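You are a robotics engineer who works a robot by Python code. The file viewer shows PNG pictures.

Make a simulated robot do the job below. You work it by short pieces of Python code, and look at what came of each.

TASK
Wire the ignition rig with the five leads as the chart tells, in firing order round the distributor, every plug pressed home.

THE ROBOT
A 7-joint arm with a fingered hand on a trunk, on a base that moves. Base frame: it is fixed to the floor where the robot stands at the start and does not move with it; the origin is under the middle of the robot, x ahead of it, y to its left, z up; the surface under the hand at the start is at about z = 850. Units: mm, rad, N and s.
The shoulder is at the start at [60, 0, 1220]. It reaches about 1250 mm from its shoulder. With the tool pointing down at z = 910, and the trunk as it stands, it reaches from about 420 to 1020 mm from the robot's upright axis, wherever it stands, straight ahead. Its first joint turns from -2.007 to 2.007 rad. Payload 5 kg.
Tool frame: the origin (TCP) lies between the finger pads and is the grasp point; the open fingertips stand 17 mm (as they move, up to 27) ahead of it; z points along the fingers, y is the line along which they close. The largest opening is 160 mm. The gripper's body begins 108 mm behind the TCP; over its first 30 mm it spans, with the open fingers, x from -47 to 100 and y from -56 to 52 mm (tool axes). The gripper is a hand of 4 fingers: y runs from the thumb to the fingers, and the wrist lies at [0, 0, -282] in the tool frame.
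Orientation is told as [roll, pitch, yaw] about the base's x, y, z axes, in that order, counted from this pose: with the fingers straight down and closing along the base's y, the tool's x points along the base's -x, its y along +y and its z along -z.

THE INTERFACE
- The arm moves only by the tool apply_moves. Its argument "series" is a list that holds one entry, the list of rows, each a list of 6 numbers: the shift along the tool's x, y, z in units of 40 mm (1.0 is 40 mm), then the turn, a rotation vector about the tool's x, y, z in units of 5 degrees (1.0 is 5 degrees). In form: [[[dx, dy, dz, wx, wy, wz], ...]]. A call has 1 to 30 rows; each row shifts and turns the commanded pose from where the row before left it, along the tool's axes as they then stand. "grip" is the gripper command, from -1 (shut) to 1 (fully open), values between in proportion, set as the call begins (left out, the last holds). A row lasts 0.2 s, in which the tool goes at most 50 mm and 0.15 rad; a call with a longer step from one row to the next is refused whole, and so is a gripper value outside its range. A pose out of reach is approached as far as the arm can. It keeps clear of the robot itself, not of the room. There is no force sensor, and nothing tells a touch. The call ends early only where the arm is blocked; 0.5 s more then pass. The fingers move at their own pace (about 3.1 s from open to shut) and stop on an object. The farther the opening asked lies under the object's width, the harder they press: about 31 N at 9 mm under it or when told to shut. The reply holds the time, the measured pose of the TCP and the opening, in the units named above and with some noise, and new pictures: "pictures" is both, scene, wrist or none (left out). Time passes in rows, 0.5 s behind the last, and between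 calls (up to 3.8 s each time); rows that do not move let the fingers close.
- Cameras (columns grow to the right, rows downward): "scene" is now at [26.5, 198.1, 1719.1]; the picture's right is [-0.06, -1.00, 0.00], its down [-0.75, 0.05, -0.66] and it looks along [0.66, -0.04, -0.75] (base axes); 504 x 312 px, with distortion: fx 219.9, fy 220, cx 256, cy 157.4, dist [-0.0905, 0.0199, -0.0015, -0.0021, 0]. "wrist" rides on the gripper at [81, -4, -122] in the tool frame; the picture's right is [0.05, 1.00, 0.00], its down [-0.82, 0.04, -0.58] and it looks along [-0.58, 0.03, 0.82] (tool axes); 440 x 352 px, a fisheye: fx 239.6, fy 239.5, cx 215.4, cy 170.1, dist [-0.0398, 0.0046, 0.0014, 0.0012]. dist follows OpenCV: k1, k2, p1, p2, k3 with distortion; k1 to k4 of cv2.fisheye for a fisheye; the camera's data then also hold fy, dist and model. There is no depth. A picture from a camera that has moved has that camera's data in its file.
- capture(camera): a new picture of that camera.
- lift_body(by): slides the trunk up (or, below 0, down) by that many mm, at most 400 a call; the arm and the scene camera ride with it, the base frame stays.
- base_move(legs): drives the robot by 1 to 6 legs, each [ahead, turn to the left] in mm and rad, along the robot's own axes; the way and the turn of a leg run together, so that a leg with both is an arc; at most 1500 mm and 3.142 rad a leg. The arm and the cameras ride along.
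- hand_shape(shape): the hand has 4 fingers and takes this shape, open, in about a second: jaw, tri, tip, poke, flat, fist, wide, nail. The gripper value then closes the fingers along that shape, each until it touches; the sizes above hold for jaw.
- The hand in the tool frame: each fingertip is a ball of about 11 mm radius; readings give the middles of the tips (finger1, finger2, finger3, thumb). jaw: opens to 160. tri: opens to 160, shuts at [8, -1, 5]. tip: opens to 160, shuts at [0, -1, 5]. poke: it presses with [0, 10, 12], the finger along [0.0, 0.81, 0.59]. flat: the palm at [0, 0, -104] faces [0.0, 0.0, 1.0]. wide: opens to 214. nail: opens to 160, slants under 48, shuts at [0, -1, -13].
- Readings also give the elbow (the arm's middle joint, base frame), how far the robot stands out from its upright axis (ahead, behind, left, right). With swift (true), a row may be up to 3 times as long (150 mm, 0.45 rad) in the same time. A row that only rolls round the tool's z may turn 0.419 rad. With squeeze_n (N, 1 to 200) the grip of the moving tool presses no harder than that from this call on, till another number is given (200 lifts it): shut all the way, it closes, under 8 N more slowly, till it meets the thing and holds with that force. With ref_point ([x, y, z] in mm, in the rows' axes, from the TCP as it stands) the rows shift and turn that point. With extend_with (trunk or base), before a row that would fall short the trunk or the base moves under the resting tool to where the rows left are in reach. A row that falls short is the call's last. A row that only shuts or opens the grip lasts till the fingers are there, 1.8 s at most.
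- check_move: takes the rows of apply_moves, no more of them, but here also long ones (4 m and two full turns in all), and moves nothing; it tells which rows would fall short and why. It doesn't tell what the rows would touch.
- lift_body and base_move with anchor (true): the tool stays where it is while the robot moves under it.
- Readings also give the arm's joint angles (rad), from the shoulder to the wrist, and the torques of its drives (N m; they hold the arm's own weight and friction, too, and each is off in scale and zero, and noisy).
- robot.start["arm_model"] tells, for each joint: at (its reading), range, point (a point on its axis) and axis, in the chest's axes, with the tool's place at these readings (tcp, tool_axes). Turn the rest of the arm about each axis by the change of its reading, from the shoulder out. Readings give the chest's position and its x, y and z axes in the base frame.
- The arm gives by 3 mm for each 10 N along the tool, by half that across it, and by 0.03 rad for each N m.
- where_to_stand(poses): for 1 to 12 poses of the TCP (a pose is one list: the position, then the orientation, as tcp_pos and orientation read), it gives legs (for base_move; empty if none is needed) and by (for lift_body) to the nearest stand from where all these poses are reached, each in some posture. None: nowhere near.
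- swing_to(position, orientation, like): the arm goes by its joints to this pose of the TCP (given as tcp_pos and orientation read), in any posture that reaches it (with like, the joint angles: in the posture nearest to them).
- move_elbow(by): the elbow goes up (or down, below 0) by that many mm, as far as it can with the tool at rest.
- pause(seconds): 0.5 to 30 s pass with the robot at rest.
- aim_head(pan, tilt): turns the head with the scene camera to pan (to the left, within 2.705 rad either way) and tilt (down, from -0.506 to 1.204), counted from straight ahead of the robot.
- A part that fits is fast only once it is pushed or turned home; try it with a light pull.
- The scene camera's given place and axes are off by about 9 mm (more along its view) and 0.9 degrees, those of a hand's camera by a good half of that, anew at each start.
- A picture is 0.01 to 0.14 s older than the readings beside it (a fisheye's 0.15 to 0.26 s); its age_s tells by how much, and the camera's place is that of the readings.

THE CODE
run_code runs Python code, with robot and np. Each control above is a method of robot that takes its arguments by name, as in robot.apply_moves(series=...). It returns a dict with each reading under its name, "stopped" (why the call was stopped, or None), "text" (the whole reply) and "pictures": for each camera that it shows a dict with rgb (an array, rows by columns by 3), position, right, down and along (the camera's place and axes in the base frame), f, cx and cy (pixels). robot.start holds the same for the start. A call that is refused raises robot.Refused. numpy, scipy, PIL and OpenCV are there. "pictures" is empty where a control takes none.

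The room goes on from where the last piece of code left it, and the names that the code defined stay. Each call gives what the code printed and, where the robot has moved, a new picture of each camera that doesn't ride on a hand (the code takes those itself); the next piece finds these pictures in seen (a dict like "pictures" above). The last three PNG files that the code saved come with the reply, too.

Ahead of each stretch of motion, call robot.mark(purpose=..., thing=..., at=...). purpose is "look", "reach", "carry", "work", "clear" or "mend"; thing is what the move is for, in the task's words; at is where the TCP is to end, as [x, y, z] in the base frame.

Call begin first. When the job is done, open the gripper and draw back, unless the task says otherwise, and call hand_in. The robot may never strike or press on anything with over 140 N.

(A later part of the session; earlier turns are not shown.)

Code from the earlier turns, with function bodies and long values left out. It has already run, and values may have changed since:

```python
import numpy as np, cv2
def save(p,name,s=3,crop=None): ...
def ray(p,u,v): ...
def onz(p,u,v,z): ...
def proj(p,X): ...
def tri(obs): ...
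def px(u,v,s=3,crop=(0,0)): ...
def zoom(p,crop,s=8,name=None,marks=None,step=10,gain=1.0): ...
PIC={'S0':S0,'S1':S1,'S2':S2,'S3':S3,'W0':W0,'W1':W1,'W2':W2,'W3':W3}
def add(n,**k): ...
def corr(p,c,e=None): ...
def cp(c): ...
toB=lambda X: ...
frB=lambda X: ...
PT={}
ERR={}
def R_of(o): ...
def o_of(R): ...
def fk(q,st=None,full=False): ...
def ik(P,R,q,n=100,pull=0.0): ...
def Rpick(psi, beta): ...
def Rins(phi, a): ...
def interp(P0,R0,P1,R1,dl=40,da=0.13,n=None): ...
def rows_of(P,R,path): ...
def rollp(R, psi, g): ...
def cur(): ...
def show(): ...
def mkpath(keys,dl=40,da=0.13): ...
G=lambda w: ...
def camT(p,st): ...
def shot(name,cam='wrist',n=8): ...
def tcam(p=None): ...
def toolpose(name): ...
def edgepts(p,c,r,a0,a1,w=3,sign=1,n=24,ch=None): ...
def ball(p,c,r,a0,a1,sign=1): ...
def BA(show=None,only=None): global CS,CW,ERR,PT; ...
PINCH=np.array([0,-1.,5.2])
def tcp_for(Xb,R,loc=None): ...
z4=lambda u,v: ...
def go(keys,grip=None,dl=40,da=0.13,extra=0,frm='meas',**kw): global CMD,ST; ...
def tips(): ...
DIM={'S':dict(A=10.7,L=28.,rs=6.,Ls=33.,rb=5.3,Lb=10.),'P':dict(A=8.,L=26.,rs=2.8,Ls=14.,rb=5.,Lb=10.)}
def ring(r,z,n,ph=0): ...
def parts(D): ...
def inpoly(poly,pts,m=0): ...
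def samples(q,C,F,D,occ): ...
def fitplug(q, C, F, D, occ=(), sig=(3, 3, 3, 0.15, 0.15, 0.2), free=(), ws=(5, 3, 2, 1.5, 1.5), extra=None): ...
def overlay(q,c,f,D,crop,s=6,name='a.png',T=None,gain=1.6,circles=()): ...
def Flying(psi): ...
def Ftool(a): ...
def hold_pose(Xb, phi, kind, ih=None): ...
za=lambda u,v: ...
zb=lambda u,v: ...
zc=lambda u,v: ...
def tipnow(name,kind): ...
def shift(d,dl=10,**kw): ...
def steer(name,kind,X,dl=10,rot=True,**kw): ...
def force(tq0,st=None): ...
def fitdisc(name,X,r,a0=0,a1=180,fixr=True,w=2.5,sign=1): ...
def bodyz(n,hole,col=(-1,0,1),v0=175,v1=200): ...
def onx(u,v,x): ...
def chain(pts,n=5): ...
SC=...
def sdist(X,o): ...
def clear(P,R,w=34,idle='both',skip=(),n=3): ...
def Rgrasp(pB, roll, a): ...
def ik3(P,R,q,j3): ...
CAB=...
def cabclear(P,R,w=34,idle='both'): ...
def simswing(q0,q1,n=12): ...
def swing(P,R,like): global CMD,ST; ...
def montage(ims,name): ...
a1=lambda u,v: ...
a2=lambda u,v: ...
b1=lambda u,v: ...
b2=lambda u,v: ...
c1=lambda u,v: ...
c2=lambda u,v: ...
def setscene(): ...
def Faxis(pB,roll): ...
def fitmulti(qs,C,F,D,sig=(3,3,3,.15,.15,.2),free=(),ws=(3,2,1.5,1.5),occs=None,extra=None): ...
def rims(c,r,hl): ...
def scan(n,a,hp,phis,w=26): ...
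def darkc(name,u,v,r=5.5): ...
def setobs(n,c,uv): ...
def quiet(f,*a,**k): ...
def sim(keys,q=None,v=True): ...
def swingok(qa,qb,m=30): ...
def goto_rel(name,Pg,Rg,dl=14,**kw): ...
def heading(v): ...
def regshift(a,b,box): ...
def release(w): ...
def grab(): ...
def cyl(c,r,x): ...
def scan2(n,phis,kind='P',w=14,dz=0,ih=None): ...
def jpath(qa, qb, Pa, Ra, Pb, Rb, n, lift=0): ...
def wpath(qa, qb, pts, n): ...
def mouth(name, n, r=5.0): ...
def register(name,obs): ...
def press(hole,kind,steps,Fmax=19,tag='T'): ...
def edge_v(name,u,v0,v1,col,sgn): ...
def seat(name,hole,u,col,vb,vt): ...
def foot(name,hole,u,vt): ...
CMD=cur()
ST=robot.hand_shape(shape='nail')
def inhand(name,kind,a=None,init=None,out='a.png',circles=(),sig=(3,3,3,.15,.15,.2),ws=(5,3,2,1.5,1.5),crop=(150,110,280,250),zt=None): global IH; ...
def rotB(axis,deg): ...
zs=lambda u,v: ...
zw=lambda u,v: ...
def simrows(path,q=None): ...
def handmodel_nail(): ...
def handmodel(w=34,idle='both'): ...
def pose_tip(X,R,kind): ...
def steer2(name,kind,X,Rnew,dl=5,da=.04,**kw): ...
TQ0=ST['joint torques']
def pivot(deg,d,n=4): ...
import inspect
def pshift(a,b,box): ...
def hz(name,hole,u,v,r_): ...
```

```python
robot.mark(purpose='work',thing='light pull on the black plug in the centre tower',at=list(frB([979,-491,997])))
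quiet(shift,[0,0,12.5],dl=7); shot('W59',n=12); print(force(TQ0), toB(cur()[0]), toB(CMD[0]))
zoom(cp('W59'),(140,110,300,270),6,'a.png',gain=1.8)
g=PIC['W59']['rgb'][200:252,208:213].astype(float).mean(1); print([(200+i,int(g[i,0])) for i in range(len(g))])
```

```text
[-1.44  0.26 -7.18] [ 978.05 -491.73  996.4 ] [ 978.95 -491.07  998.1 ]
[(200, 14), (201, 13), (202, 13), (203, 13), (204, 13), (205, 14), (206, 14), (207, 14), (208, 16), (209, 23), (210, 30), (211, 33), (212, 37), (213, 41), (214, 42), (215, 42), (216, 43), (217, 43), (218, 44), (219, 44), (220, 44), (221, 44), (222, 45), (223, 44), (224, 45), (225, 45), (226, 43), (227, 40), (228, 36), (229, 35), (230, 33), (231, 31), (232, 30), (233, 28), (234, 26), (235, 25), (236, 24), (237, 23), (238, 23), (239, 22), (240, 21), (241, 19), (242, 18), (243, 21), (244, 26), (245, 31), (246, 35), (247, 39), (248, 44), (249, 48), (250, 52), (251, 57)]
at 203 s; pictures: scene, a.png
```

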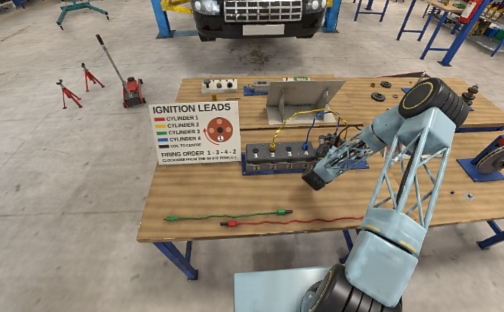

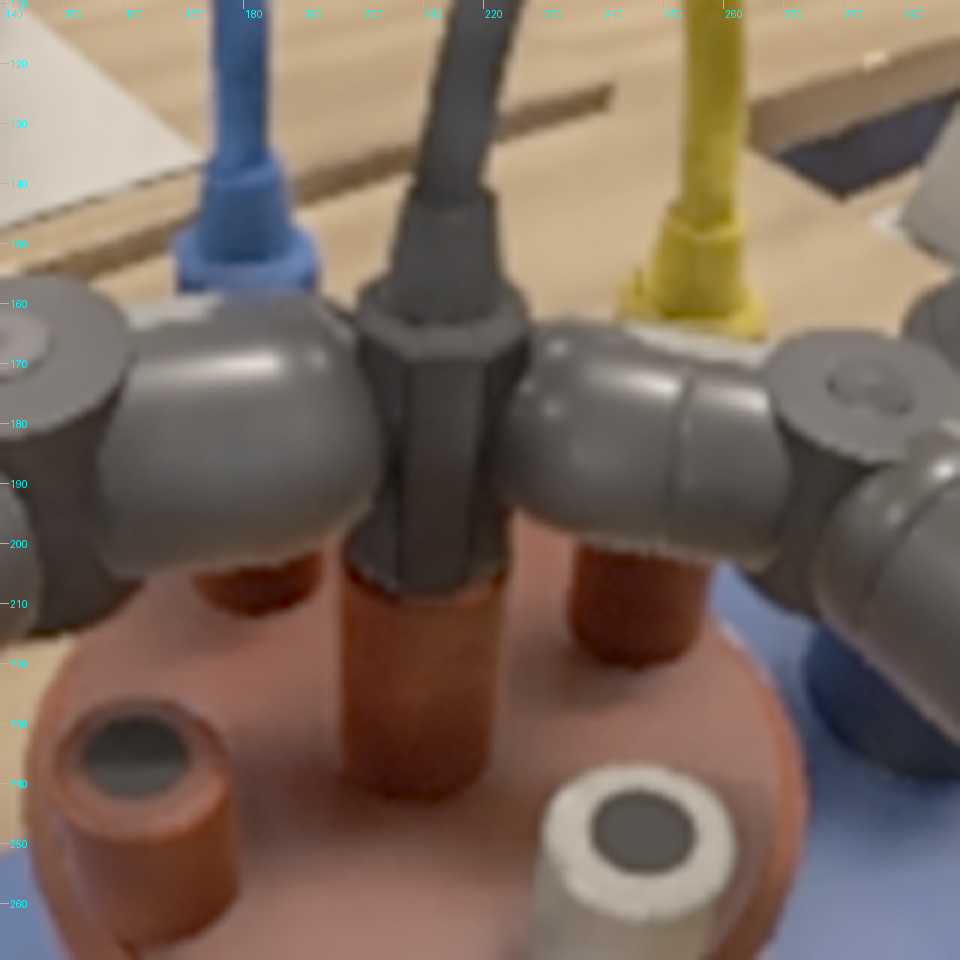

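```python
shot('S59','scene')
q=cp('W59')
for uv in [(213,140),(222,100),(250,60),(278,45),(303,60),(314,100),(316,140)]:
    o,d=ray(q,*uv); print(uv,[toB(o+d*t).round(0).tolist() for t in (150,200,250,300,350,400)])
u=proj(cp('S59'),PT['coil'])[0]; print(u)
zoom(cp('S59'),(320,90,440,190),9,'b.png')
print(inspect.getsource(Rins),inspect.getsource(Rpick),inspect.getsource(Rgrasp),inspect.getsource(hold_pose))
print({k:v for k,v in SC.items() if k.startswith('poster') or k in('coil','coilT','plate','table','dist','tcT')})
print(ST['text'])
```

```text
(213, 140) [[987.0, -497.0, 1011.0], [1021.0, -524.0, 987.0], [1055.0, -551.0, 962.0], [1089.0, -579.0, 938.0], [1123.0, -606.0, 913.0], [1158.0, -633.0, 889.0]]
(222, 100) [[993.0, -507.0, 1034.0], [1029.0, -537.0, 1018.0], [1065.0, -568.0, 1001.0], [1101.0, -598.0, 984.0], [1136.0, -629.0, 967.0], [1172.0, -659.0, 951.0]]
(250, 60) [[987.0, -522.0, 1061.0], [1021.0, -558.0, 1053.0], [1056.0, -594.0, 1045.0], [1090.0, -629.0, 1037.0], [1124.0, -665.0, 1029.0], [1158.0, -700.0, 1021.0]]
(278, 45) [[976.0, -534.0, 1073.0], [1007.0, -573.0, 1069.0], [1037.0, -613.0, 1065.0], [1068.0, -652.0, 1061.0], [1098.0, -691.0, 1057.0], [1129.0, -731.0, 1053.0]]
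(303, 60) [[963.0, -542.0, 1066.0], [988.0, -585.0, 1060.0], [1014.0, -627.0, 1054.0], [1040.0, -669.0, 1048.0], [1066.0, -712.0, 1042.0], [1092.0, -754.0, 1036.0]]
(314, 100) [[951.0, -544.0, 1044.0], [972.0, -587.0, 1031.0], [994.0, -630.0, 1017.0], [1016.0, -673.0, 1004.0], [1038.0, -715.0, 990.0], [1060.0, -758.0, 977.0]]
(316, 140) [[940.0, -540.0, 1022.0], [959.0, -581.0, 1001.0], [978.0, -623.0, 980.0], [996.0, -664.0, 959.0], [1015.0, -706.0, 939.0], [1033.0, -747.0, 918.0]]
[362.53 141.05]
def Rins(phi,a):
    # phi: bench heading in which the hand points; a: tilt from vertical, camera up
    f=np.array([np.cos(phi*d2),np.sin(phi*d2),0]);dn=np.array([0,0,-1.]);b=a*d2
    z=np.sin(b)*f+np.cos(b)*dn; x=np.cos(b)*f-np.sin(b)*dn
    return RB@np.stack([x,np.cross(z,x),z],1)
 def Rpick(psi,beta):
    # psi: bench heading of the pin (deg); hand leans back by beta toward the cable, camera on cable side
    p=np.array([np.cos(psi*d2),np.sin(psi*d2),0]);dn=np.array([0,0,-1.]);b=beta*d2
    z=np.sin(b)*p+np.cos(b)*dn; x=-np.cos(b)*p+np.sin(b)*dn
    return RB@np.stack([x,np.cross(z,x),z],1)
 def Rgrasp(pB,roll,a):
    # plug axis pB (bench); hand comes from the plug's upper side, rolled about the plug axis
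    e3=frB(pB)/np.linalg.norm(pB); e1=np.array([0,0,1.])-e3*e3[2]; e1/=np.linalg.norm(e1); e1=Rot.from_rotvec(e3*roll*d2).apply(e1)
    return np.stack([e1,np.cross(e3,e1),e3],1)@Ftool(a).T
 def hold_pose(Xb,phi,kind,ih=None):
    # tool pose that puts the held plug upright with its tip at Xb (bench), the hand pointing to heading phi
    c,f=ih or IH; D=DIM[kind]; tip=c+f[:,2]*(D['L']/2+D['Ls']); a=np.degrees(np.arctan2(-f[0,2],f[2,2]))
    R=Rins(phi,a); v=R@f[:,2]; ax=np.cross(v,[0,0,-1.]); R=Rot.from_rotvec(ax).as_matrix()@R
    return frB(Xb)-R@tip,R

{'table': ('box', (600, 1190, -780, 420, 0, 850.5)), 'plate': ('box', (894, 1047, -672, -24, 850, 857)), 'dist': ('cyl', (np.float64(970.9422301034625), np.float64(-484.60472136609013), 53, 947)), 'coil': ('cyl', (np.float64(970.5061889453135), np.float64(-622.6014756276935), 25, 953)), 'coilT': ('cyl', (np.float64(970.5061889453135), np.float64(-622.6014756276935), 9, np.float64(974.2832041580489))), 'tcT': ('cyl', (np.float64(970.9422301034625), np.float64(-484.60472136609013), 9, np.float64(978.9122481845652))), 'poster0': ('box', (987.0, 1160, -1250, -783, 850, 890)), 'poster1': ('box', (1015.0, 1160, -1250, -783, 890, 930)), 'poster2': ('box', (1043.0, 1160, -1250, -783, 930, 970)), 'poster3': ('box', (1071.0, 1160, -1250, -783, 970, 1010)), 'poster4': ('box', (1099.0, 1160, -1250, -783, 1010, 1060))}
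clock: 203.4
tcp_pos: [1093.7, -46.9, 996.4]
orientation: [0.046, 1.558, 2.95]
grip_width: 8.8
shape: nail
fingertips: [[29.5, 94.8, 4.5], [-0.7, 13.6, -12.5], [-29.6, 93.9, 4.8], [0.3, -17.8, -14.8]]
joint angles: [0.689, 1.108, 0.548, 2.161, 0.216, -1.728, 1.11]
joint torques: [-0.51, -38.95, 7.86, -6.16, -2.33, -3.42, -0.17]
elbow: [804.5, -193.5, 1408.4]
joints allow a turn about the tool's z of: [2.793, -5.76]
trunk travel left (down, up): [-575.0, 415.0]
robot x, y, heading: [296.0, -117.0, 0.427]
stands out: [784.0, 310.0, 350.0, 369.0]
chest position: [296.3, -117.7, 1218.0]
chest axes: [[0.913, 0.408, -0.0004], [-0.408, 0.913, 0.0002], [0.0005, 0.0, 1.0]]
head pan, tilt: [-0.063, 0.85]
at 203 s; pictures: b.png
```

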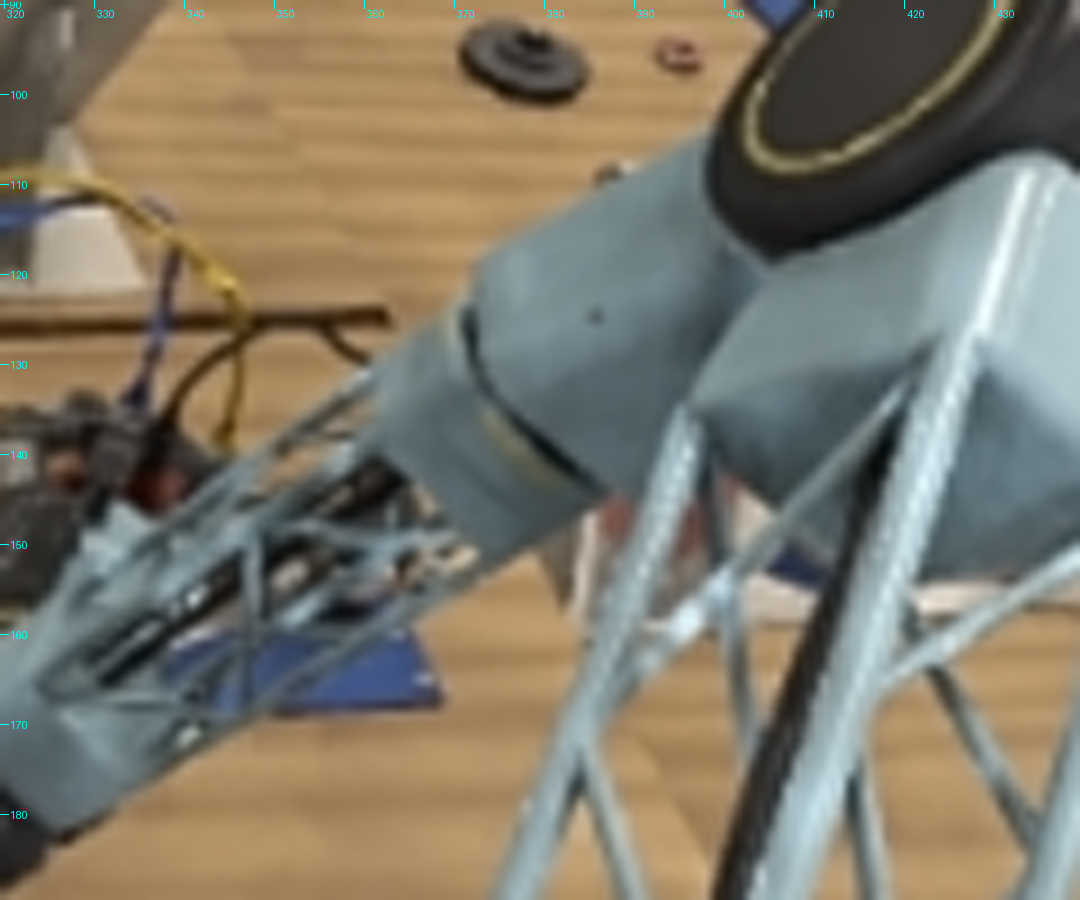

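```python
SC['pC']=('cyl',(*toB(PT['tc'])[:2],9.1,1017))
P,R=CMD
k1=(P-R[:,2]*18+[0,0,6],R,10); k2=(P-R[:,2]*55+[0,0,30],R,25)
R3=Rins(-5,62); k3=(frB([865,-640,1010]),R3,45)
a,b=P,R
for k in [k1,k2,k3]:
    for p_,r_ in interp(a,b,k[0],k[1],k[2],.13): print(toB(p_),clear(p_,r_,24,skip=('pC',),n=2),cabclear(p_,r_))
    a,b=k[0],k[1]
```

```text
[ 971.86 -485.53 1001.23] [(13.0, 'f2', 'pR'), (13.3, 'f2tip', 'pR')] (18.2, 'f2', 'yellow')
[ 964.77 -479.99 1004.36] [(20.0, 'f2tip', 'tcT'), (20.5, 'thtip', 'tcT')] (27.0, 'f2', 'yellow')
[ 950.19 -468.6  1016.62] [(27.3, 'th', 'p4'), (37.5, 'th', 'tLT')] (27.9, 'th', 'blue')
[ 935.61 -457.21 1028.89] [(34.7, 'th', 'p4'), (53.9, 'f2tip', 't1T')] (28.6, 'th', 'blue')
[ 923.84 -487.68 1025.74] [(48.7, 'thtip', 't1T'), (49.8, 'th', 't1T')] (54.1, 'f2tip', 'yellow')
[ 912.07 -518.14 1022.59] [(43.5, 'th', 't1T'), (47.4, 'thtip', 't1T')] (48.5, 'thtip', 'yellow')
[ 900.31 -548.61 1019.44] [(46.6, 'th', 't1T'), (54.2, 'th', 'pR')] (55.3, 'th', 'yellow')
[ 888.54 -579.07 1016.3 ] [(65.6, 'th', 't1T'), (68.5, 'th', 'pR')] (69.9, 'th', 'yellow')
[ 876.77 -609.54 1013.15] [(90.9, 'th', 'dist'), (91.1, 'th', 'pR')] (94.2, 'th', 'yellow')
[ 865. -640. 1010.] [(98.4, 'thtip', 'coil'), (99.9, 'th', 'coil')] (122.2, 'th', 'yellow')
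at 203 s; pictures: none, as the robot has not moved
```

```python
q=sim([k1,k2,k3])
robot.mark(purpose='clear',thing='black lead plug in the centre tower',at=list(k2[0]))
release(24)
print(ST['fingertips'])
go([k1,k2],frm='cmd'); shot('W60'); zoom(cp('W60'),(0,0,440,352),2.5,'a.png',gain=1.3)
```

```text
[ 965. -480. 1004.] [ 0.69  1.09  0.56  2.2   0.23 -1.76  1.11] 0.0 elbow [ 650. -505. 1416.]
[ 936. -457. 1029.] [ 0.69  1.05  0.6   2.3   0.27 -1.82  1.11] 0.0 elbow [ 643. -499. 1437.]
[ 865. -640. 1010.] [ 1.25  0.75  0.46  2.19 -0.85 -0.69  1.55] 0.0 elbow [ 416. -573. 1557.]
t 205.1 stop None tcpB [ 978.44 -490.37  999.1 ] grip 25.7 q [0.691, 1.103, 0.55, 2.161, 0.218, -1.726, 1.11] tips [[29.2, 123.8, -14.2], [-0.1, 22.8, -11.8], [-29.9, 123.8, -14.2], [0.1, -25.2, -13.0]] tq [-0.5, -33.74, 6.49, -2.42, -1.08, -1.62, -0.3]
   off aim [-0.51  0.7   1.  ] [ 0.32  0.32 -0.09]
[[29.2, 123.8, -14.2], [-0.1, 22.8, -11.8], [-29.9, 123.8, -14.2], [0.1, -25.2, -13.0]]
t 206.4 stop None tcpB [ 936.61 -457.83 1029.4 ] grip 25.5 q [0.689, 1.047, 0.595, 2.299, 0.272, -1.817, 1.115] tips [[30.2, 124.3, -14.6], [-0.1, 22.8, -11.8], [-29.4, 124.1, -14.7], [0.1, -25.2, -13.0]] tq [-0.19, -31.6, 5.98, -2.39, -0.97, -1.68, -0.22]
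   off aim [ 1.   -0.62  0.51] [ 0.26  0.03 -0.1 ]
at 206 s; pictures: scene, a.png
```

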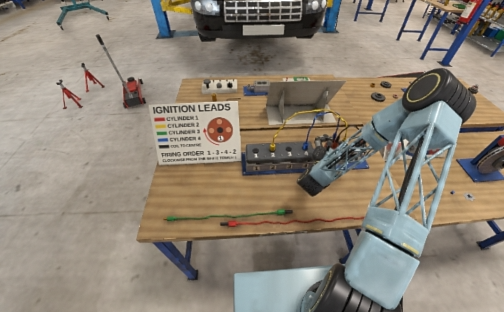

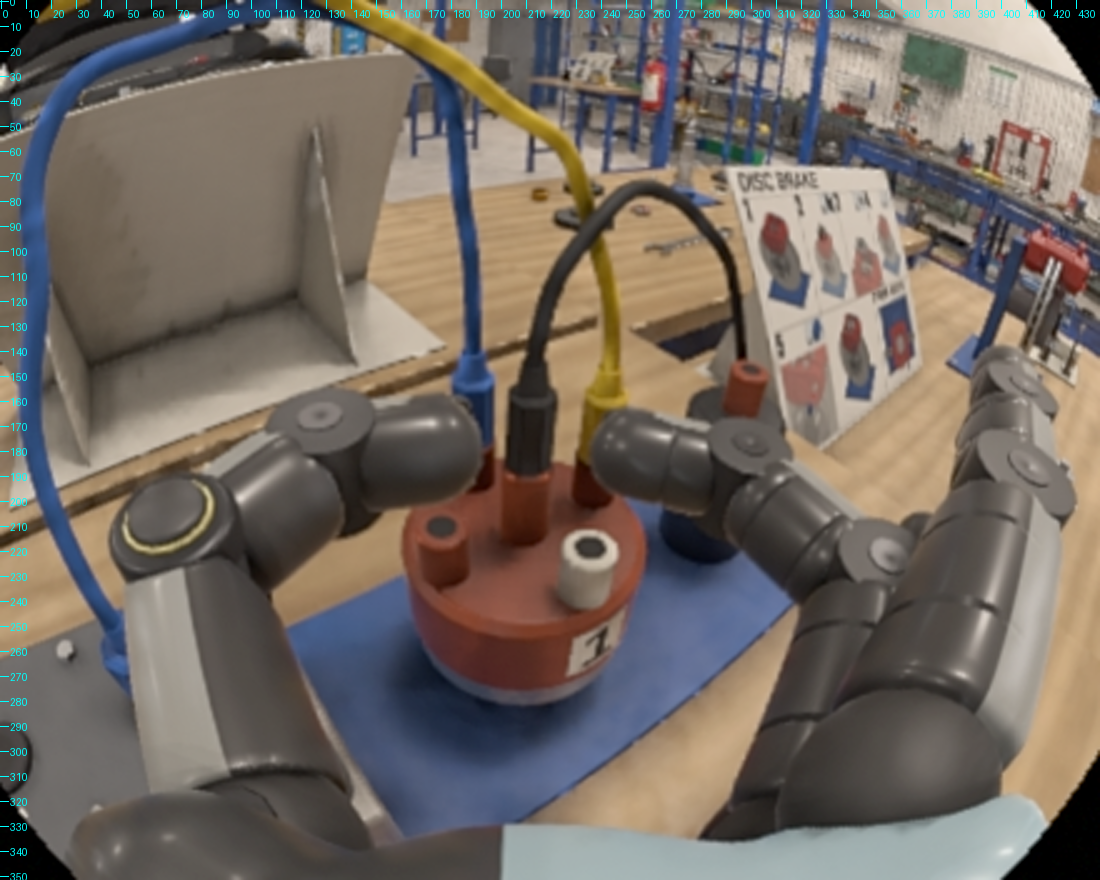

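```python
k3=(frB([865,-665,1005]),Rins(0,60),45)
q=sim([k3])
robot.mark(purpose='reach',thing='free plug of the black lead',at=list(k3[0]))
go([k3],frm='cmd'); shot('W61'); shot('S61','scene'); zoom(cp('W61'),(0,0,440,352),2.5,'a.png',gain=1.3); zoom(cp('S61'),(310,90,430,190),9,'b.png')
```

```text
[ 865. -665. 1005.] [ 1.29  0.78  0.47  2.09 -1.11 -0.61  1.72] 0.0 elbow [ 404. -590. 1547.]
t 208.3 stop None tcpB [ 864.93 -665.29 1006.7 ] grip 25.3 q [1.286, 0.778, 0.457, 2.091, -1.121, -0.616, 1.733] tips [[30.2, 124.3, -14.6], [-0.1, 22.8, -11.8], [-29.4, 124.1, -14.7], [0.1, -25.2, -13.0]] tq [1.11, -31.57, 5.84, -8.93, 0.04, -1.36, -0.22]
   off aim [-0.07 -0.29  1.7 ] [ 0.24  0.16 -0.1 ]
at 208 s; pictures: scene, a.png, b.png
```

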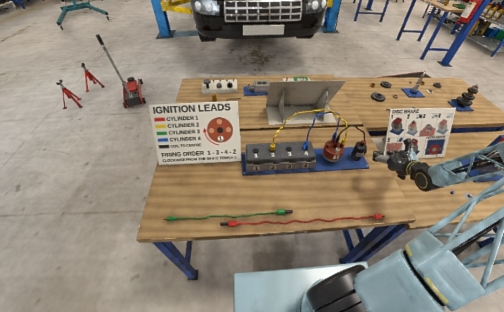

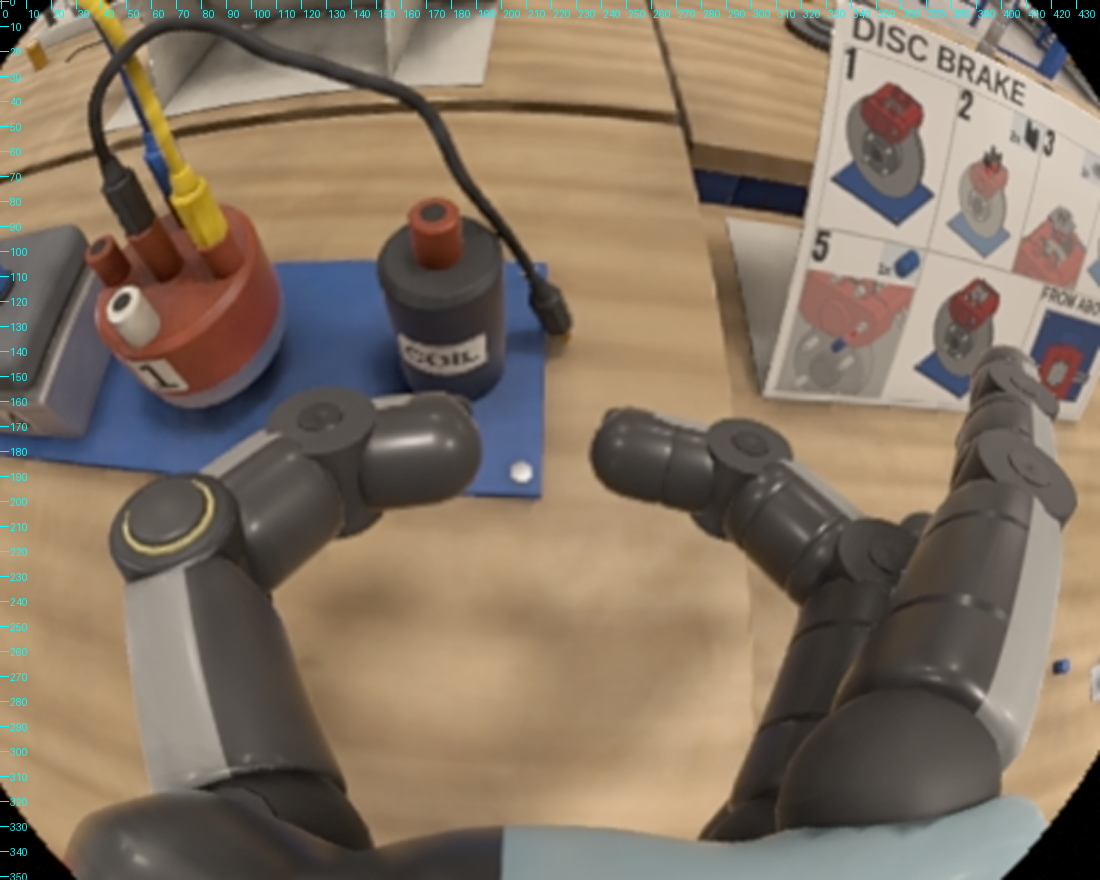

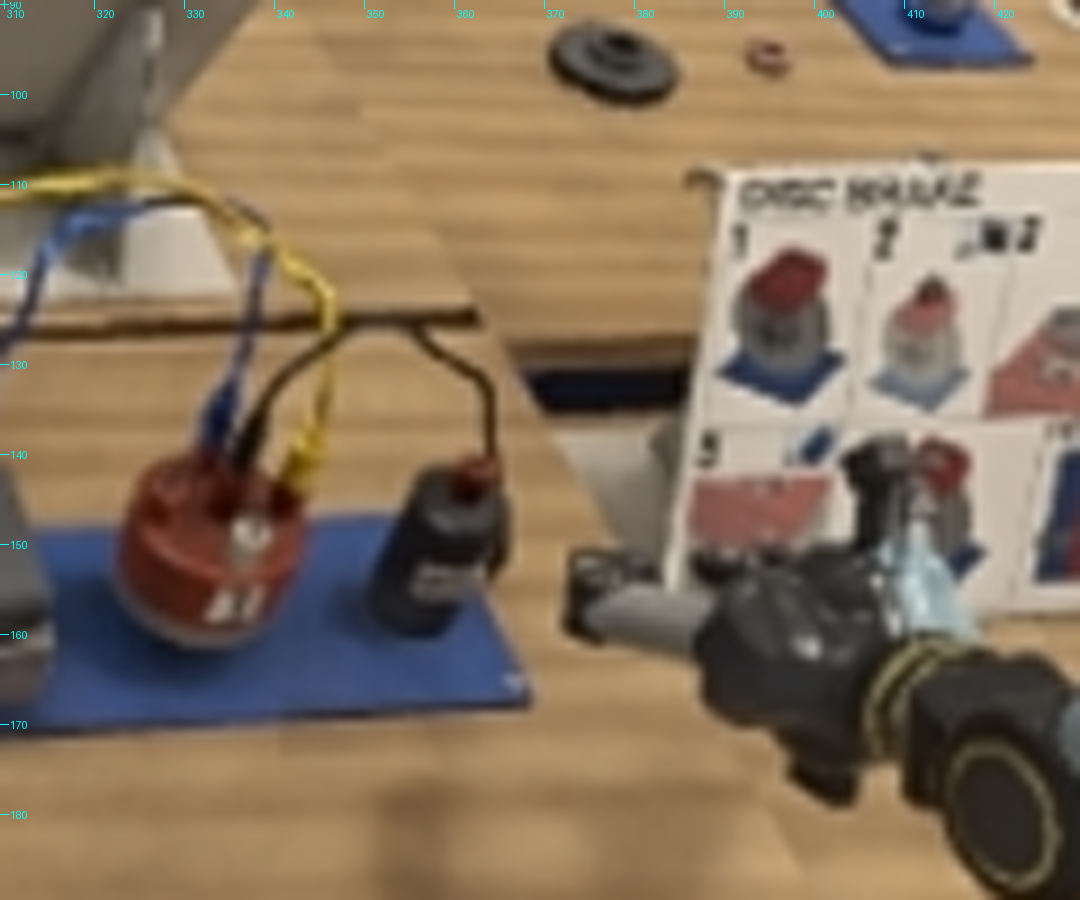

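```python
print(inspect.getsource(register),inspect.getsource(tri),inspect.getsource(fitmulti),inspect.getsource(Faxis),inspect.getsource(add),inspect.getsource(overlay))
zoom(cp('W61'),(160,60,250,150),11,'a.png',gain=1.5,marks=proj(cp('W61'),PT['coil']))
zoom(cp('S61'),(350,130,375,162),30,'b.png',gain=1.6,step=2,marks=proj(cp('S61'),PT['coil']))
for z in (850,860): print(toB(onz(cp('W61'),226,136,z)))
print(ERR.keys())
```

```text
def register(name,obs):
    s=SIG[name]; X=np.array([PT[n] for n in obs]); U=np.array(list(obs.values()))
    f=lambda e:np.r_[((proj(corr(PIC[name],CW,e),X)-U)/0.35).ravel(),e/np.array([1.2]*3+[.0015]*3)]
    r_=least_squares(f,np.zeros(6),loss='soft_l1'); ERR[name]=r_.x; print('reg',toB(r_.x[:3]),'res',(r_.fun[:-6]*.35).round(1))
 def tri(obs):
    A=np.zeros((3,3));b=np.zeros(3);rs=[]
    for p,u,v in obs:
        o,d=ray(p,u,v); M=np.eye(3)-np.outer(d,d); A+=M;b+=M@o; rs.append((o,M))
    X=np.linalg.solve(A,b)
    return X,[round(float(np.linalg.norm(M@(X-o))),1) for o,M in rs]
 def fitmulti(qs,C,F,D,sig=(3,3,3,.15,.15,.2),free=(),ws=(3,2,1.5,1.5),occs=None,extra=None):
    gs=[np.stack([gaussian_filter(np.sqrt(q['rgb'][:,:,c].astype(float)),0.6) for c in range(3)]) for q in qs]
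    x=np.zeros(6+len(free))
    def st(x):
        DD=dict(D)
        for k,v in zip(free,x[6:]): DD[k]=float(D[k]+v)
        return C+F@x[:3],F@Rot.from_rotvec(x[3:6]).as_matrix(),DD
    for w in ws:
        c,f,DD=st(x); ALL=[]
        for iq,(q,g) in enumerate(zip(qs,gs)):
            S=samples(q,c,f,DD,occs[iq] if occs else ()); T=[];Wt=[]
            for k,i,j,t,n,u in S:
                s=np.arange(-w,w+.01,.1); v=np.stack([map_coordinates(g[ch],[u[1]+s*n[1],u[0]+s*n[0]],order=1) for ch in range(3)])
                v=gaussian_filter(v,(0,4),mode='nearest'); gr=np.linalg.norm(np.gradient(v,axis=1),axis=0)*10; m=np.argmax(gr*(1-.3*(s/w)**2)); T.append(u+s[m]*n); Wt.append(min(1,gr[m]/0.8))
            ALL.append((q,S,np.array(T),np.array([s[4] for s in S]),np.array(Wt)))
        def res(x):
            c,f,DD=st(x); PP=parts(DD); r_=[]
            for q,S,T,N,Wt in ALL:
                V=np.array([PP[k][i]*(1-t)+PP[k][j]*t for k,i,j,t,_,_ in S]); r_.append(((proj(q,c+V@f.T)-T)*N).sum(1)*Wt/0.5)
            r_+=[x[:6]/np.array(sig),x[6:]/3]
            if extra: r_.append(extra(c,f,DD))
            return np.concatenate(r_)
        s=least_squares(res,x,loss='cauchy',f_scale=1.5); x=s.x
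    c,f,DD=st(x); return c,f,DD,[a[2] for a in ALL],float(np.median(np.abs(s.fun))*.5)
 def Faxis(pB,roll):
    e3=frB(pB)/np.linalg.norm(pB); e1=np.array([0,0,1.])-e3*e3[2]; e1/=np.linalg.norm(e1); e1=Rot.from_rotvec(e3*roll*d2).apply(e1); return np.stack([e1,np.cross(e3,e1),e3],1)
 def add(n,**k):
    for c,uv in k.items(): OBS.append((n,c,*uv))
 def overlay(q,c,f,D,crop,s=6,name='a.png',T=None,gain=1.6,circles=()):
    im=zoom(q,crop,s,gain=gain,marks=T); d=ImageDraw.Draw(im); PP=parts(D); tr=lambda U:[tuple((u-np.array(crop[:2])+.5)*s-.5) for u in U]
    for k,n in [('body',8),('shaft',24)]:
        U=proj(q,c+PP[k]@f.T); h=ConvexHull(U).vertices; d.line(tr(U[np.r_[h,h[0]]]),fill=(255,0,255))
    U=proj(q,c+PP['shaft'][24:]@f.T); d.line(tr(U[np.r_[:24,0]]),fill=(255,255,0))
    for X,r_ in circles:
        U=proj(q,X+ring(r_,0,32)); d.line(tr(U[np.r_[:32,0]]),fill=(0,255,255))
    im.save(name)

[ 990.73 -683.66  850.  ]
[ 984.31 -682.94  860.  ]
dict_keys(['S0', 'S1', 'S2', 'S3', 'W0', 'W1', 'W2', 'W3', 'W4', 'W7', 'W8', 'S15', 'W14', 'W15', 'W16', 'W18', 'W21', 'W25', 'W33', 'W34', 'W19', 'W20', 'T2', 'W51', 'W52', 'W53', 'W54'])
at 208 s; pictures: a.png, b.png
```

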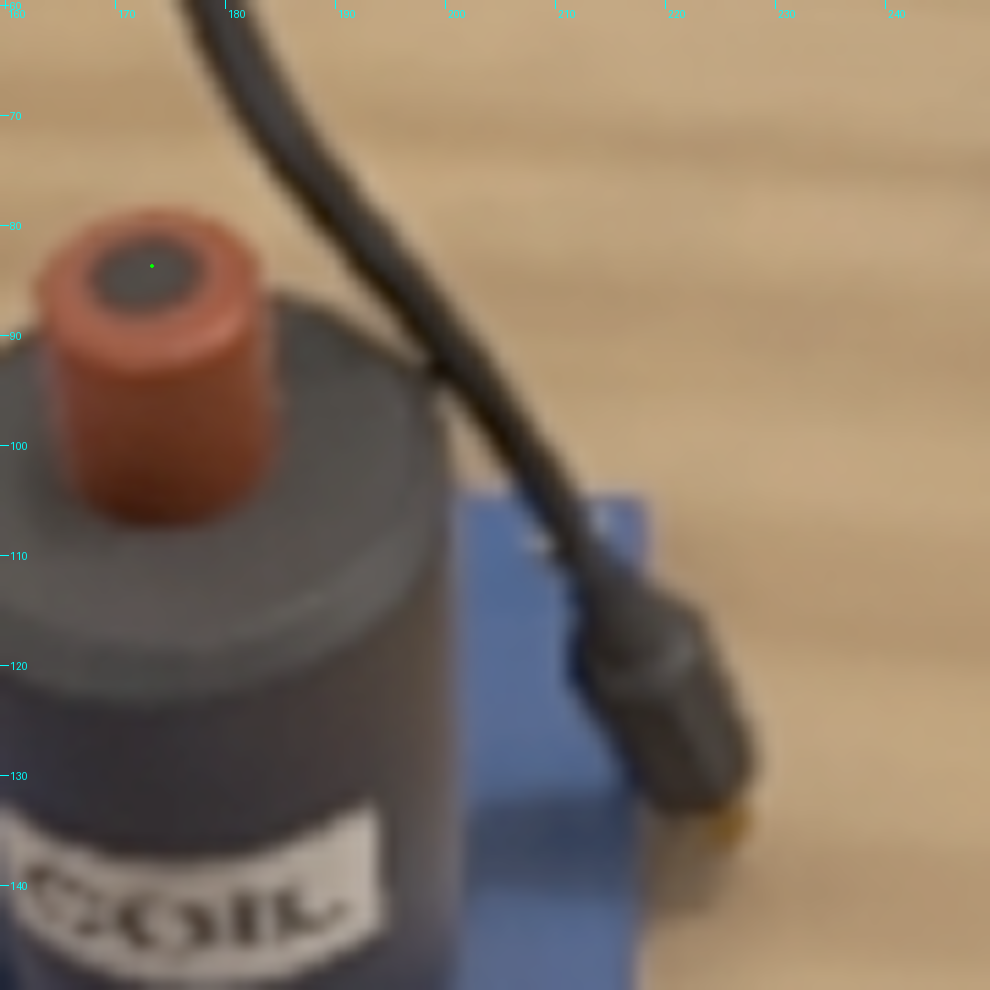

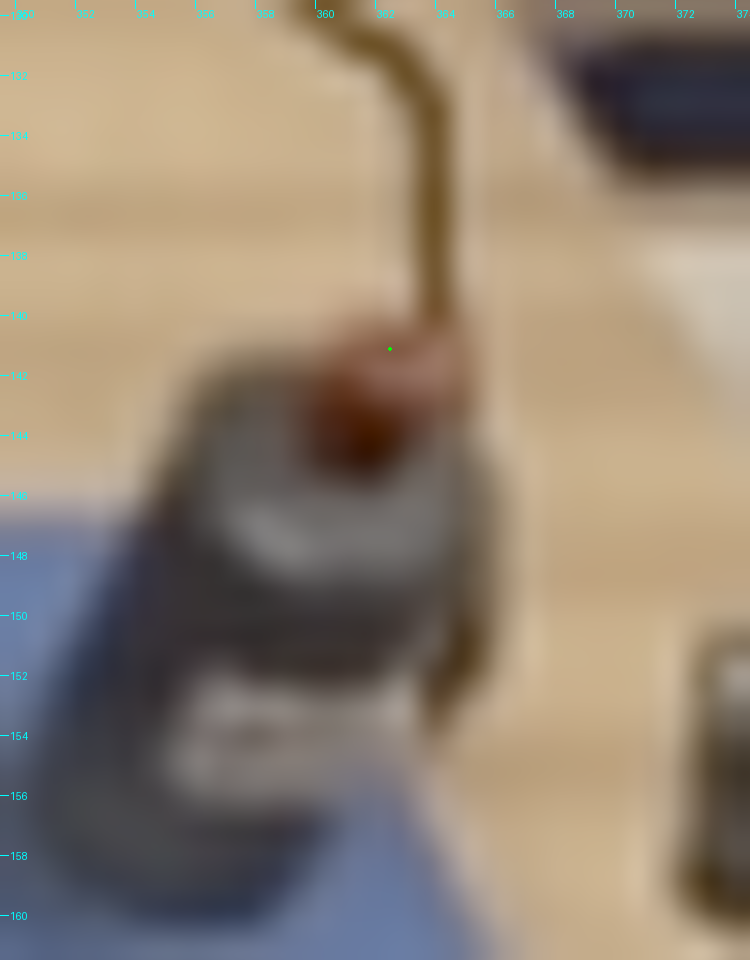

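```python
o={n:mouth('W61',n) for n in ['coil','t1']}; register('W61',o)
o={n:mouth('W60',n) for n in ['coil','t1','tL']}; register('W60',o)
q=cp('W61')
tip=onz(q,225.6,134.5,852); print('tip',toB(tip))
# first guess from top of the body
o_,d_=ray(q,217.5,117.3); ts=np.arange(200,400,.5); X=o_+ts[:,None]*d_; dd=np.linalg.norm(X-tip,axis=1); k=np.where(dd<42.5)[0][0]; top=X[k]; ax=(tip-top)/np.linalg.norm(tip-top); print(toB(top),toB(ax))
D=DIM['Pk']; C=top+ax*13.75
ex=lambda c,f,DD:np.array([((c+f[:,2]*28.75)[2]-851.5)/1.5])
best=[]
for r0 in (0,15,30):
    c,f,DD,T,e=fitmulti([q],C,Faxis(toB(ax),r0),D,extra=ex); print(toB(c),toB(f[:,2]),toB(f[:,0]),e); best.append((e,c,f,T))
e,c,f,T=min(best,key=lambda x:x[0]); overlay(q,c,f,D,(195,95,245,145),16,'a.png',T[0]); CK,FK=c,f
print(proj(cp('S61'),np.array([c-f[:,2]*24,c-f[:,2]*13.7,c,c+f[:,2]*13.7,c+f[:,2]*28.7])), proj(cp('S61'),PT['coil']))
print(proj(cp('W60'),np.array([c-f[:,2]*s for s in (0,24,60,100)])))
```

```text
coil seen-pred [-0.66  0.83] r 3.5
t1 seen-pred [-1.53  1.33] r 3.2
reg [ 2.02 -0.35 -0.79] res [-0.2  0.1  0.3 -0.1]
coil seen-pred [ 0.94 -4.19] r 7.4
t1 seen-pred [-0.34 -1.27] r 4.3
tL seen-pred [-0.85 -1.23] r 4.0
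reg [ 0.58 -1.14 -2.76] res [-0.5  2.6  0.3 -0.  -0.  -0.2]
tip [ 993.55 -683.3   852.  ]
[ 993.58 -669.64  892.11] [-0.   -0.32 -0.95]
[ 993.51 -673.55  878.41] [ 0.04 -0.32 -0.95] [ 0.03 -0.95  0.32] 0.08740491103925792
[ 993.37 -673.55  878.53] [ 0.04 -0.32 -0.95] [-0.17 -0.94  0.31] 0.11517165957128128
[ 993.22 -673.66  878.6 ] [ 0.05 -0.31 -0.95] [-0.57 -0.79  0.23] 0.11613763815694726
[[363.53 147.69]
 [363.4  148.87]
 [363.23 150.43]
 [363.06 151.96]
 [362.87 153.6 ]] [[362.53 141.15]]
[[291.82 181.84]
 [292.89 172.8 ]
 [294.53 157.46]
 [296.29 137.53]]
at 208 s; pictures: a.png
```

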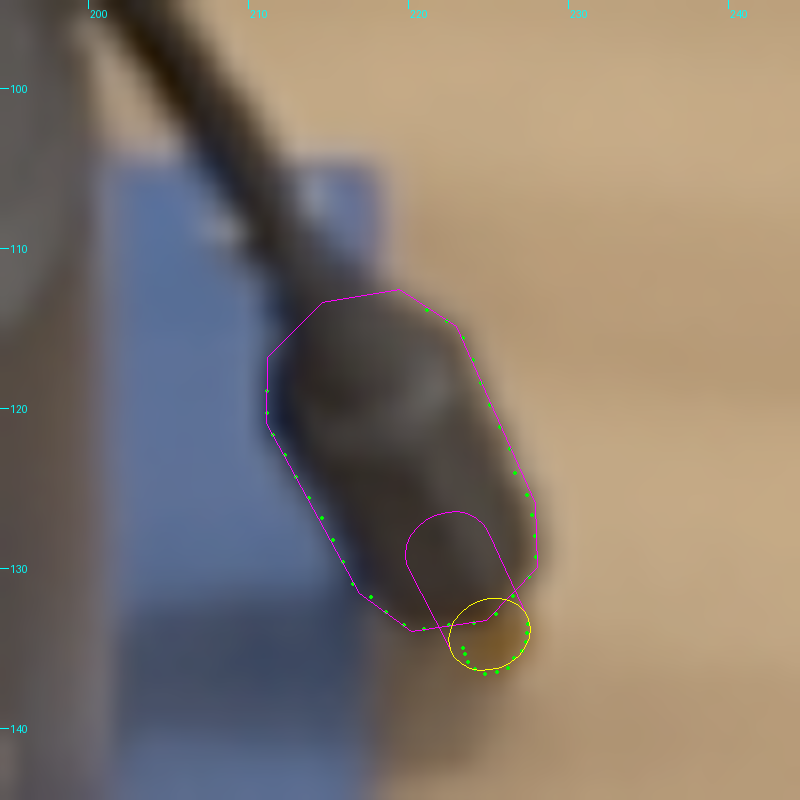

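```python
q=cp('W61'); s=cp('S61')
print('bl',toB(onz(q,305,158,851)),'support back',toB(onz(q,290,88,851)))
X,r_=tri([(cp('W60'),291,67),(s,390,108.3)]); print('top-left',toB(X),r_)
X,r_=tri([(cp('W60'),354,68),(s,454,108)]); print('top-right',toB(X),r_)
print(PINCH)
print([j['range'] for j in robot.start['arm_model']['joints']] if 'joints' in robot.start['arm_model'] else robot.start['arm_model'])
# cable of the black lead: wrist rays against scene curve
wp=[(41,62),(38,45),(45,28),(62,13),(80,9),(100,17),(120,26),(142,33),(160,37),(171,47),(179,62),(190,78),(203,96),(212,109)]
sp=np.array([(338.3,135),(341.5,130.5),(346.5,127),(350,125.3),(355,125.3),(359,129.5),(362.5,131.3),(364,134),(364,140),(364,146)])
for uv in wp:
    o_,d_=ray(q,*uv); ts=np.arange(100,400,2.); X=o_+ts[:,None]*d_; U=proj(s,X)
    S=np.concatenate([np.linspace(sp[i],sp[i+1],20) for i in range(len(sp)-1)])
    dd=np.linalg.norm(U[:,None]-S[None],axis=2).min(1); k=dd.argmin(); print(uv,toB(X[k]).round(),round(dd[k],2),U[k].round(1))
```

```text
bl [ 963.58 -801.52  851.  ] support back [1104.26 -797.59  851.  ]
top-left [1159.06 -845.95 1024.3 ] [2.0, 2.0]
top-right [ 1149.37 -1249.92  1027.57] [0.6, 0.6]
[ 0.  -1.   5.2]
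{'at': [-0.5784, 0.32236, 0.35064, 1.85773, -0.13177, 0.98384, -0.58521], 'range': [[-1.95477, 1.95477], [-0.31416, 2.70526], [-2.56563, 2.56563], [0.03491, 2.56563], [-2.86234, 2.86234], [-2.00713, 2.00713], [-3.00197, 3.00197]], 'point': [[59.9, -0.3, -99.9], [59.9, -0.3, 0.1], [99.7, 25.6, 142.1], [216.5, 119.6, 460.7], [302.1, 238.6, 414.8], [446.3, 456.0, 241.3], [446.3, 456.0, 171.3]], 'axis': [[0.0, 0.0002, -1.0], [-0.5467, 0.8373, 0.0002], [0.2653, 0.173, 0.9485], [-0.7863, 0.6082, 0.109], [0.4601, 0.6941, -0.5536], [-0.8337, 0.5523, -0.0004], [0.0005, 0.0, -1.0]], 'slides': [False, False, False, False, False, False, False], 'tcp': [446.4, 456.0, -40.4], 'tool_axes': [[-1.0, -0.0001, -0.0005], [-0.0001, 1.0, 0.0], [0.0005, 0.0, -1.0]]}
(41, 62) [ 899. -562. 1074.] 0.14 [364. 137.]
(38, 45) [ 973. -490. 1043.] 0.14 [341.  131.3]
(45, 28) [ 977. -505. 1058.] 0.09 [344.7 128.2]
(62, 13) [ 951. -551. 1080.] 0.07 [357.7 128.1]
(80, 9) [ 969. -555. 1071.] 0.06 [356.5 126.8]
(100, 17) [1014. -545. 1037.] 0.06 [348.6 126.1]
(120, 26) [ 969. -586. 1048.] 0.06 [360.9 130.4]
(142, 33) [1069. -566.  976.] 0.08 [345.2 128. ]
(160, 37) [1096. -582.  949.] 0.09 [344.7 128.2]
(171, 47) [ 985. -622. 1011.] 0.1 [363.9 133.7]
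(179, 62) [ 983. -628.  993.] 0.05 [364.  136.5]
(190, 78) [ 985. -638.  970.] 0.14 [363.9 139.6]
(203, 96) [ 987. -651.  940.] 0.08 [364.  143.4]
(212, 109) [ 989. -662.  914.] 0.45 [364.  146.5]
at 208 s; pictures: none, as the robot has not moved
```

```python
def onv(q,u,v,val):
    o,d=ray(q,u,v); oB,dB=toB(o),toB(d); return oB+dB*(val-oB[1])/dB[1]
for uv in [(305,158),(318,80),(335,0)]: print(onv(q,*uv,-801))
print(onv(s,390,108.3,-801), onv(cp('W60'),291,67,-801), toB(onz(s,383.5,156.5,851)), toB(onz(q,432,168,851)))
```

```text
[ 962.99 -801.    852.09]
[1035.85 -801.    941.2 ]
[1078.82 -801.   1048.54]
[1111.   -801.   1063.18] [1126.58 -801.   1032.33] [ 966.31 -792.55  851.  ] [  966.63 -1130.5    851.  ]
at 208 s; pictures: none, as the robot has not moved
```

```python
o1,a1=ray(q,305.5,156); _,a2=ray(q,335,0); n1=np.cross(a1,a2)
for uv in [(383.8,153),(387,130),(390,108.3)]:
    o2,d2_=ray(s,*uv); t=((o1-o2)@n1)/(d2_@n1); print(toB(o2+t*d2_))
o2,d2_=ray(cp('W60'),291,67); t=((o1-o2)@n1)/(d2_@n1); print(toB(o2+t*d2_))
o2,d2_=ray(cp('W60'),327,178); t=((o1-o2)@n1)/(d2_@n1); print(toB(o2+t*d2_), toB(onz(cp('W60'),327,178,851)))
zoom(q,(270,0,440,180),6,'a.png',marks=proj(q,np.array([frB([987,-783,851]),frB([1099,-783,1030])])))
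```

```text
[1011.36 -827.38  827.21]
[1084.62 -831.41  935.42]
[1146.29 -832.4  1036.25]
[1151.   -837.12 1025.17]
[ 983.23 -814.9   829.82] [ 972.87 -782.82  851.  ]
at 208 s; pictures: a.png
```

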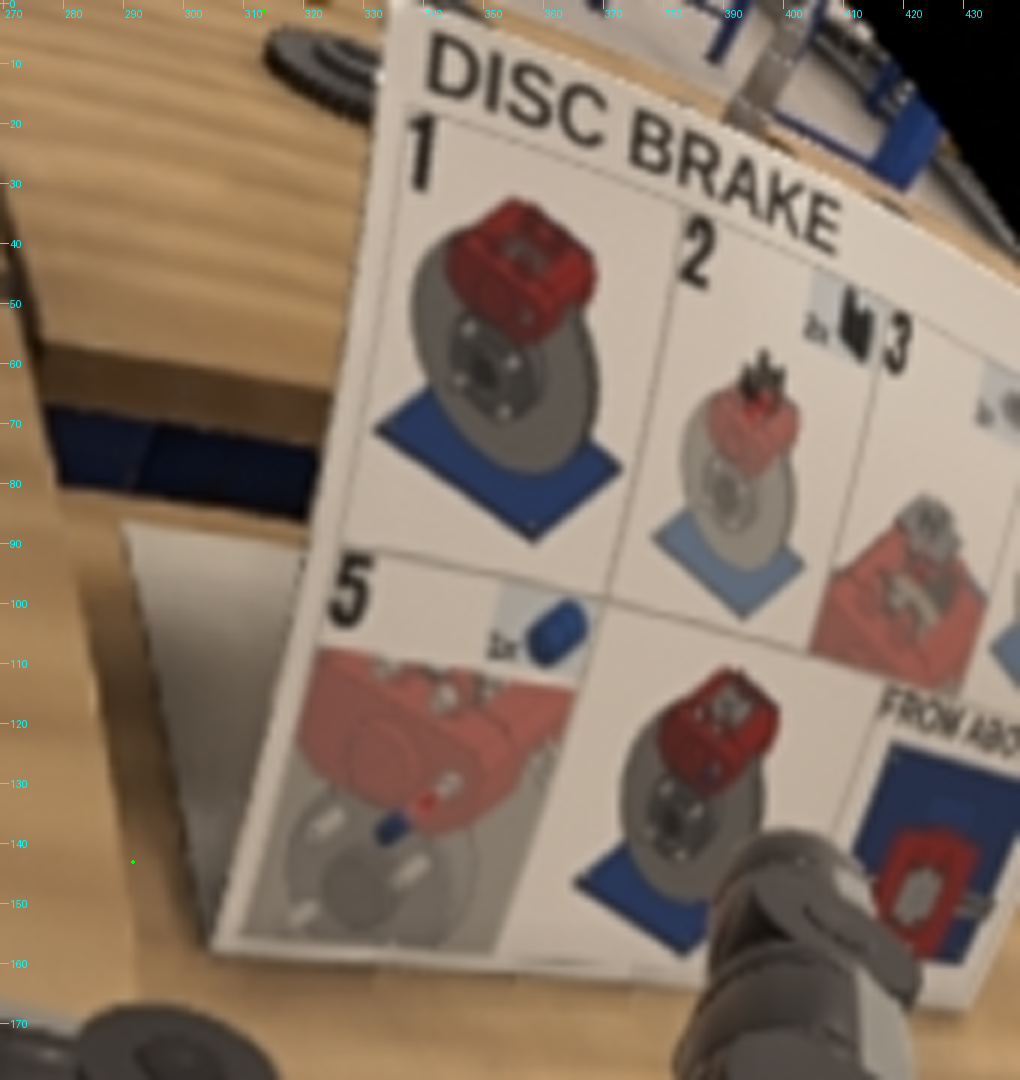

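```python
for i,(z0,z1) in enumerate([(790,870),(870,910),(910,950),(950,995),(995,1045)]):
    SC['poster%d'%i]=('box',(1011+(z0-827)*.645-10,1170,-1260,-822,z0,z1))
NAIL=False
KB=np.array([(970.3,-483.6,1017),(973,-490,1043),(977,-505,1058),(975,-530,1068),(976,-558,1064),(978,-586,1042),(985,-620,1012),(984,-628,993),(986,-638,970),(988,-651,940),(991,-662,914)],float)
KB=np.concatenate([np.linspace(KB[i],KB[i+1],4,endpoint=False) for i in range(len(KB)-1)])
CAB['black']=np.c_[KB,np.full(len(KB),3.5)]
pB=toB(FK[:,2]); Cg=CK-FK[:,2]*2
def hd(R): z=toB(R[:,2]); return round(np.degrees(np.arctan2(z[1],z[0]))),round(np.degrees(np.arccos(-z[2])))
for a in (70,60):
  for roll in range(-100,101,15):
    R=Rgrasp(pB,roll,a); P=Cg-R@PINCH
    sol=[]
    for j3 in (-.3,.46,1.0):
        qq,e=ik3(P,R,[1.2,1,j3,1.6,-1.8,-1,2.2],j3); sol.append(np.round(qq,2) if e<1e-3 else None)
    print(a,roll,hd(R),clear(P,R,30,n=2),cabclear(P,R,30),sol[1])
```

```text
70 -100 (-157, 74) [(-42.6, 'f3', 'table'), (-15.5, 'f2', 'coil')] (33.7, 'thtip', 'black') None
70 -85 (-171, 69) [(-40.7, 'f3', 'table'), (-9.8, 'f3', 'plate')] (33.5, 'thtip', 'black') None
70 -70 (175, 65) [(-36.1, 'f3', 'table'), (-3.7, 'f3', 'plate')] (33.3, 'thtip', 'black') None
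70 -55 (160, 60) [(-31.1, 'f3', 'table'), (3.6, 'f2', 'plate')] (33.1, 'thtip', 'black') None
70 -40 (144, 56) [(-31.7, 'palm', 'poster4'), (-24.9, 'f3', 'table')] (32.9, 'thtip', 'black') None
70 -25 (127, 53) [(-58.1, 'palm', 'poster4'), (-26.4, 'palm', 'poster3')] (32.6, 'th', 'black') None
70 -10 (109, 52) [(-10.6, 'palm', 'poster3'), (-9.4, 'f3', 'table')] (32.3, 'th', 'black') None
70 5 (91, 51) [(-1.2, 'f3', 'table'), (7.4, 'palm', 'poster2')] (32.1, 'th', 'black') None
70 20 (73, 53) [(6.6, 'f3', 'table'), (7.9, 'thtip', 'coil')] (31.9, 'th', 'black') [ 0.93  1.48  0.46  0.63 -2.81 -1.54  2.43]
70 35 (56, 55) [(1.5, 'thtip', 'coil'), (4.3, 'th', 'coil')] (31.8, 'th', 'black') [ 1.04  1.33  0.46  1.02 -2.63 -1.18  2.36]
70 50 (40, 59) [(-3.9, 'thtip', 'coil'), (-2.8, 'th', 'coil')] (31.7, 'th', 'black') [ 1.12  1.25  0.46  1.29 -2.36 -0.9   2.2 ]
70 65 (24, 63) [(-9.6, 'th', 'coil'), (-7.4, 'thtip', 'coil')] (31.8, 'th', 'black') [ 1.16  1.2   0.46  1.51 -1.92 -0.72  1.88]
70 80 (10, 68) [(-20.5, 'th', 'coil'), (-7.9, 'thtip', 'coil')] (31.9, 'th', 'black') [ 1.17  1.18  0.46  1.69 -1.35 -0.69  1.43]
70 95 (-4, 73) [(-28.5, 'th', 'coil'), (-12.5, 'th', 'coilT')] (32.1, 'th', 'black') [ 1.14  1.18  0.46  1.81 -0.84 -0.83  1.07]
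60 -100 (-153, 65) [(-37.8, 'f3', 'table'), (-17.5, 'f3', 'plate')] (30.8, 'th', 'black') None
60 -85 (-167, 60) [(-36.0, 'f3', 'table'), (-15.4, 'f3', 'plate')] (30.6, 'th', 'black') None
60 -70 (179, 55) [(-32.9, 'f3', 'table'), (-6.2, 'f3', 'plate')] (30.3, 'th', 'black') None
60 -55 (163, 51) [(-27.9, 'f3', 'table'), (4.6, 'f3', 'plate')] (30.0, 'th', 'black') None
60 -40 (147, 47) [(-21.4, 'f3', 'table'), (-2.0, 'palm', 'poster4')] (29.6, 'th', 'black') None
60 -25 (129, 44) [(-23.2, 'palm', 'poster4'), (-13.8, 'f3', 'table')] (29.3, 'th', 'black') None
60 -10 (110, 42) [(-5.6, 'f3', 'table'), (11.1, 'f2tip', 'plate')] (29.0, 'th', 'black') None
60 5 (91, 41) [(2.6, 'f3', 'table'), (10.6, 'thtip', 'plate')] (28.8, 'th', 'black') [ 0.79  1.57  0.46  0.3  -3.06 -1.77  2.42]
60 20 (71, 43) [(7.7, 'thtip', 'coil'), (8.3, 'thtip', 'plate')] (28.6, 'th', 'black') [ 0.94  1.35  0.46  0.84 -2.92 -1.33  2.46]
60 35 (53, 46) [(1.4, 'thtip', 'coil'), (3.5, 'th', 'coil')] (28.5, 'th', 'black') [ 1.03  1.24  0.46  1.13 -2.73 -1.01  2.44]
60 50 (36, 49) [(-4.0, 'thtip', 'coil'), (-3.5, 'th', 'coil')] (28.5, 'th', 'black') [ 1.09  1.17  0.46  1.37 -2.46 -0.74  2.31]
60 65 (20, 54) [(-12.5, 'th', 'coil'), (-7.5, 'thtip', 'coil')] (28.6, 'th', 'black') [ 1.13  1.12  0.46  1.57 -1.97 -0.54  1.97]
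60 80 (6, 59) [(-21.4, 'th', 'coil'), (-7.9, 'thtip', 'coil')] (28.8, 'th', 'black') [ 1.13  1.1   0.46  1.73 -1.25 -0.5   1.41]
60 95 (-8, 63) [(-31.2, 'th', 'coil'), (-15.2, 'th', 'coilT')] (29.0, 'th', 'black') [ 1.1   1.1   0.46  1.85 -0.66 -0.66  1.  ]
at 208 s; pictures: none, as the robot has not moved
```

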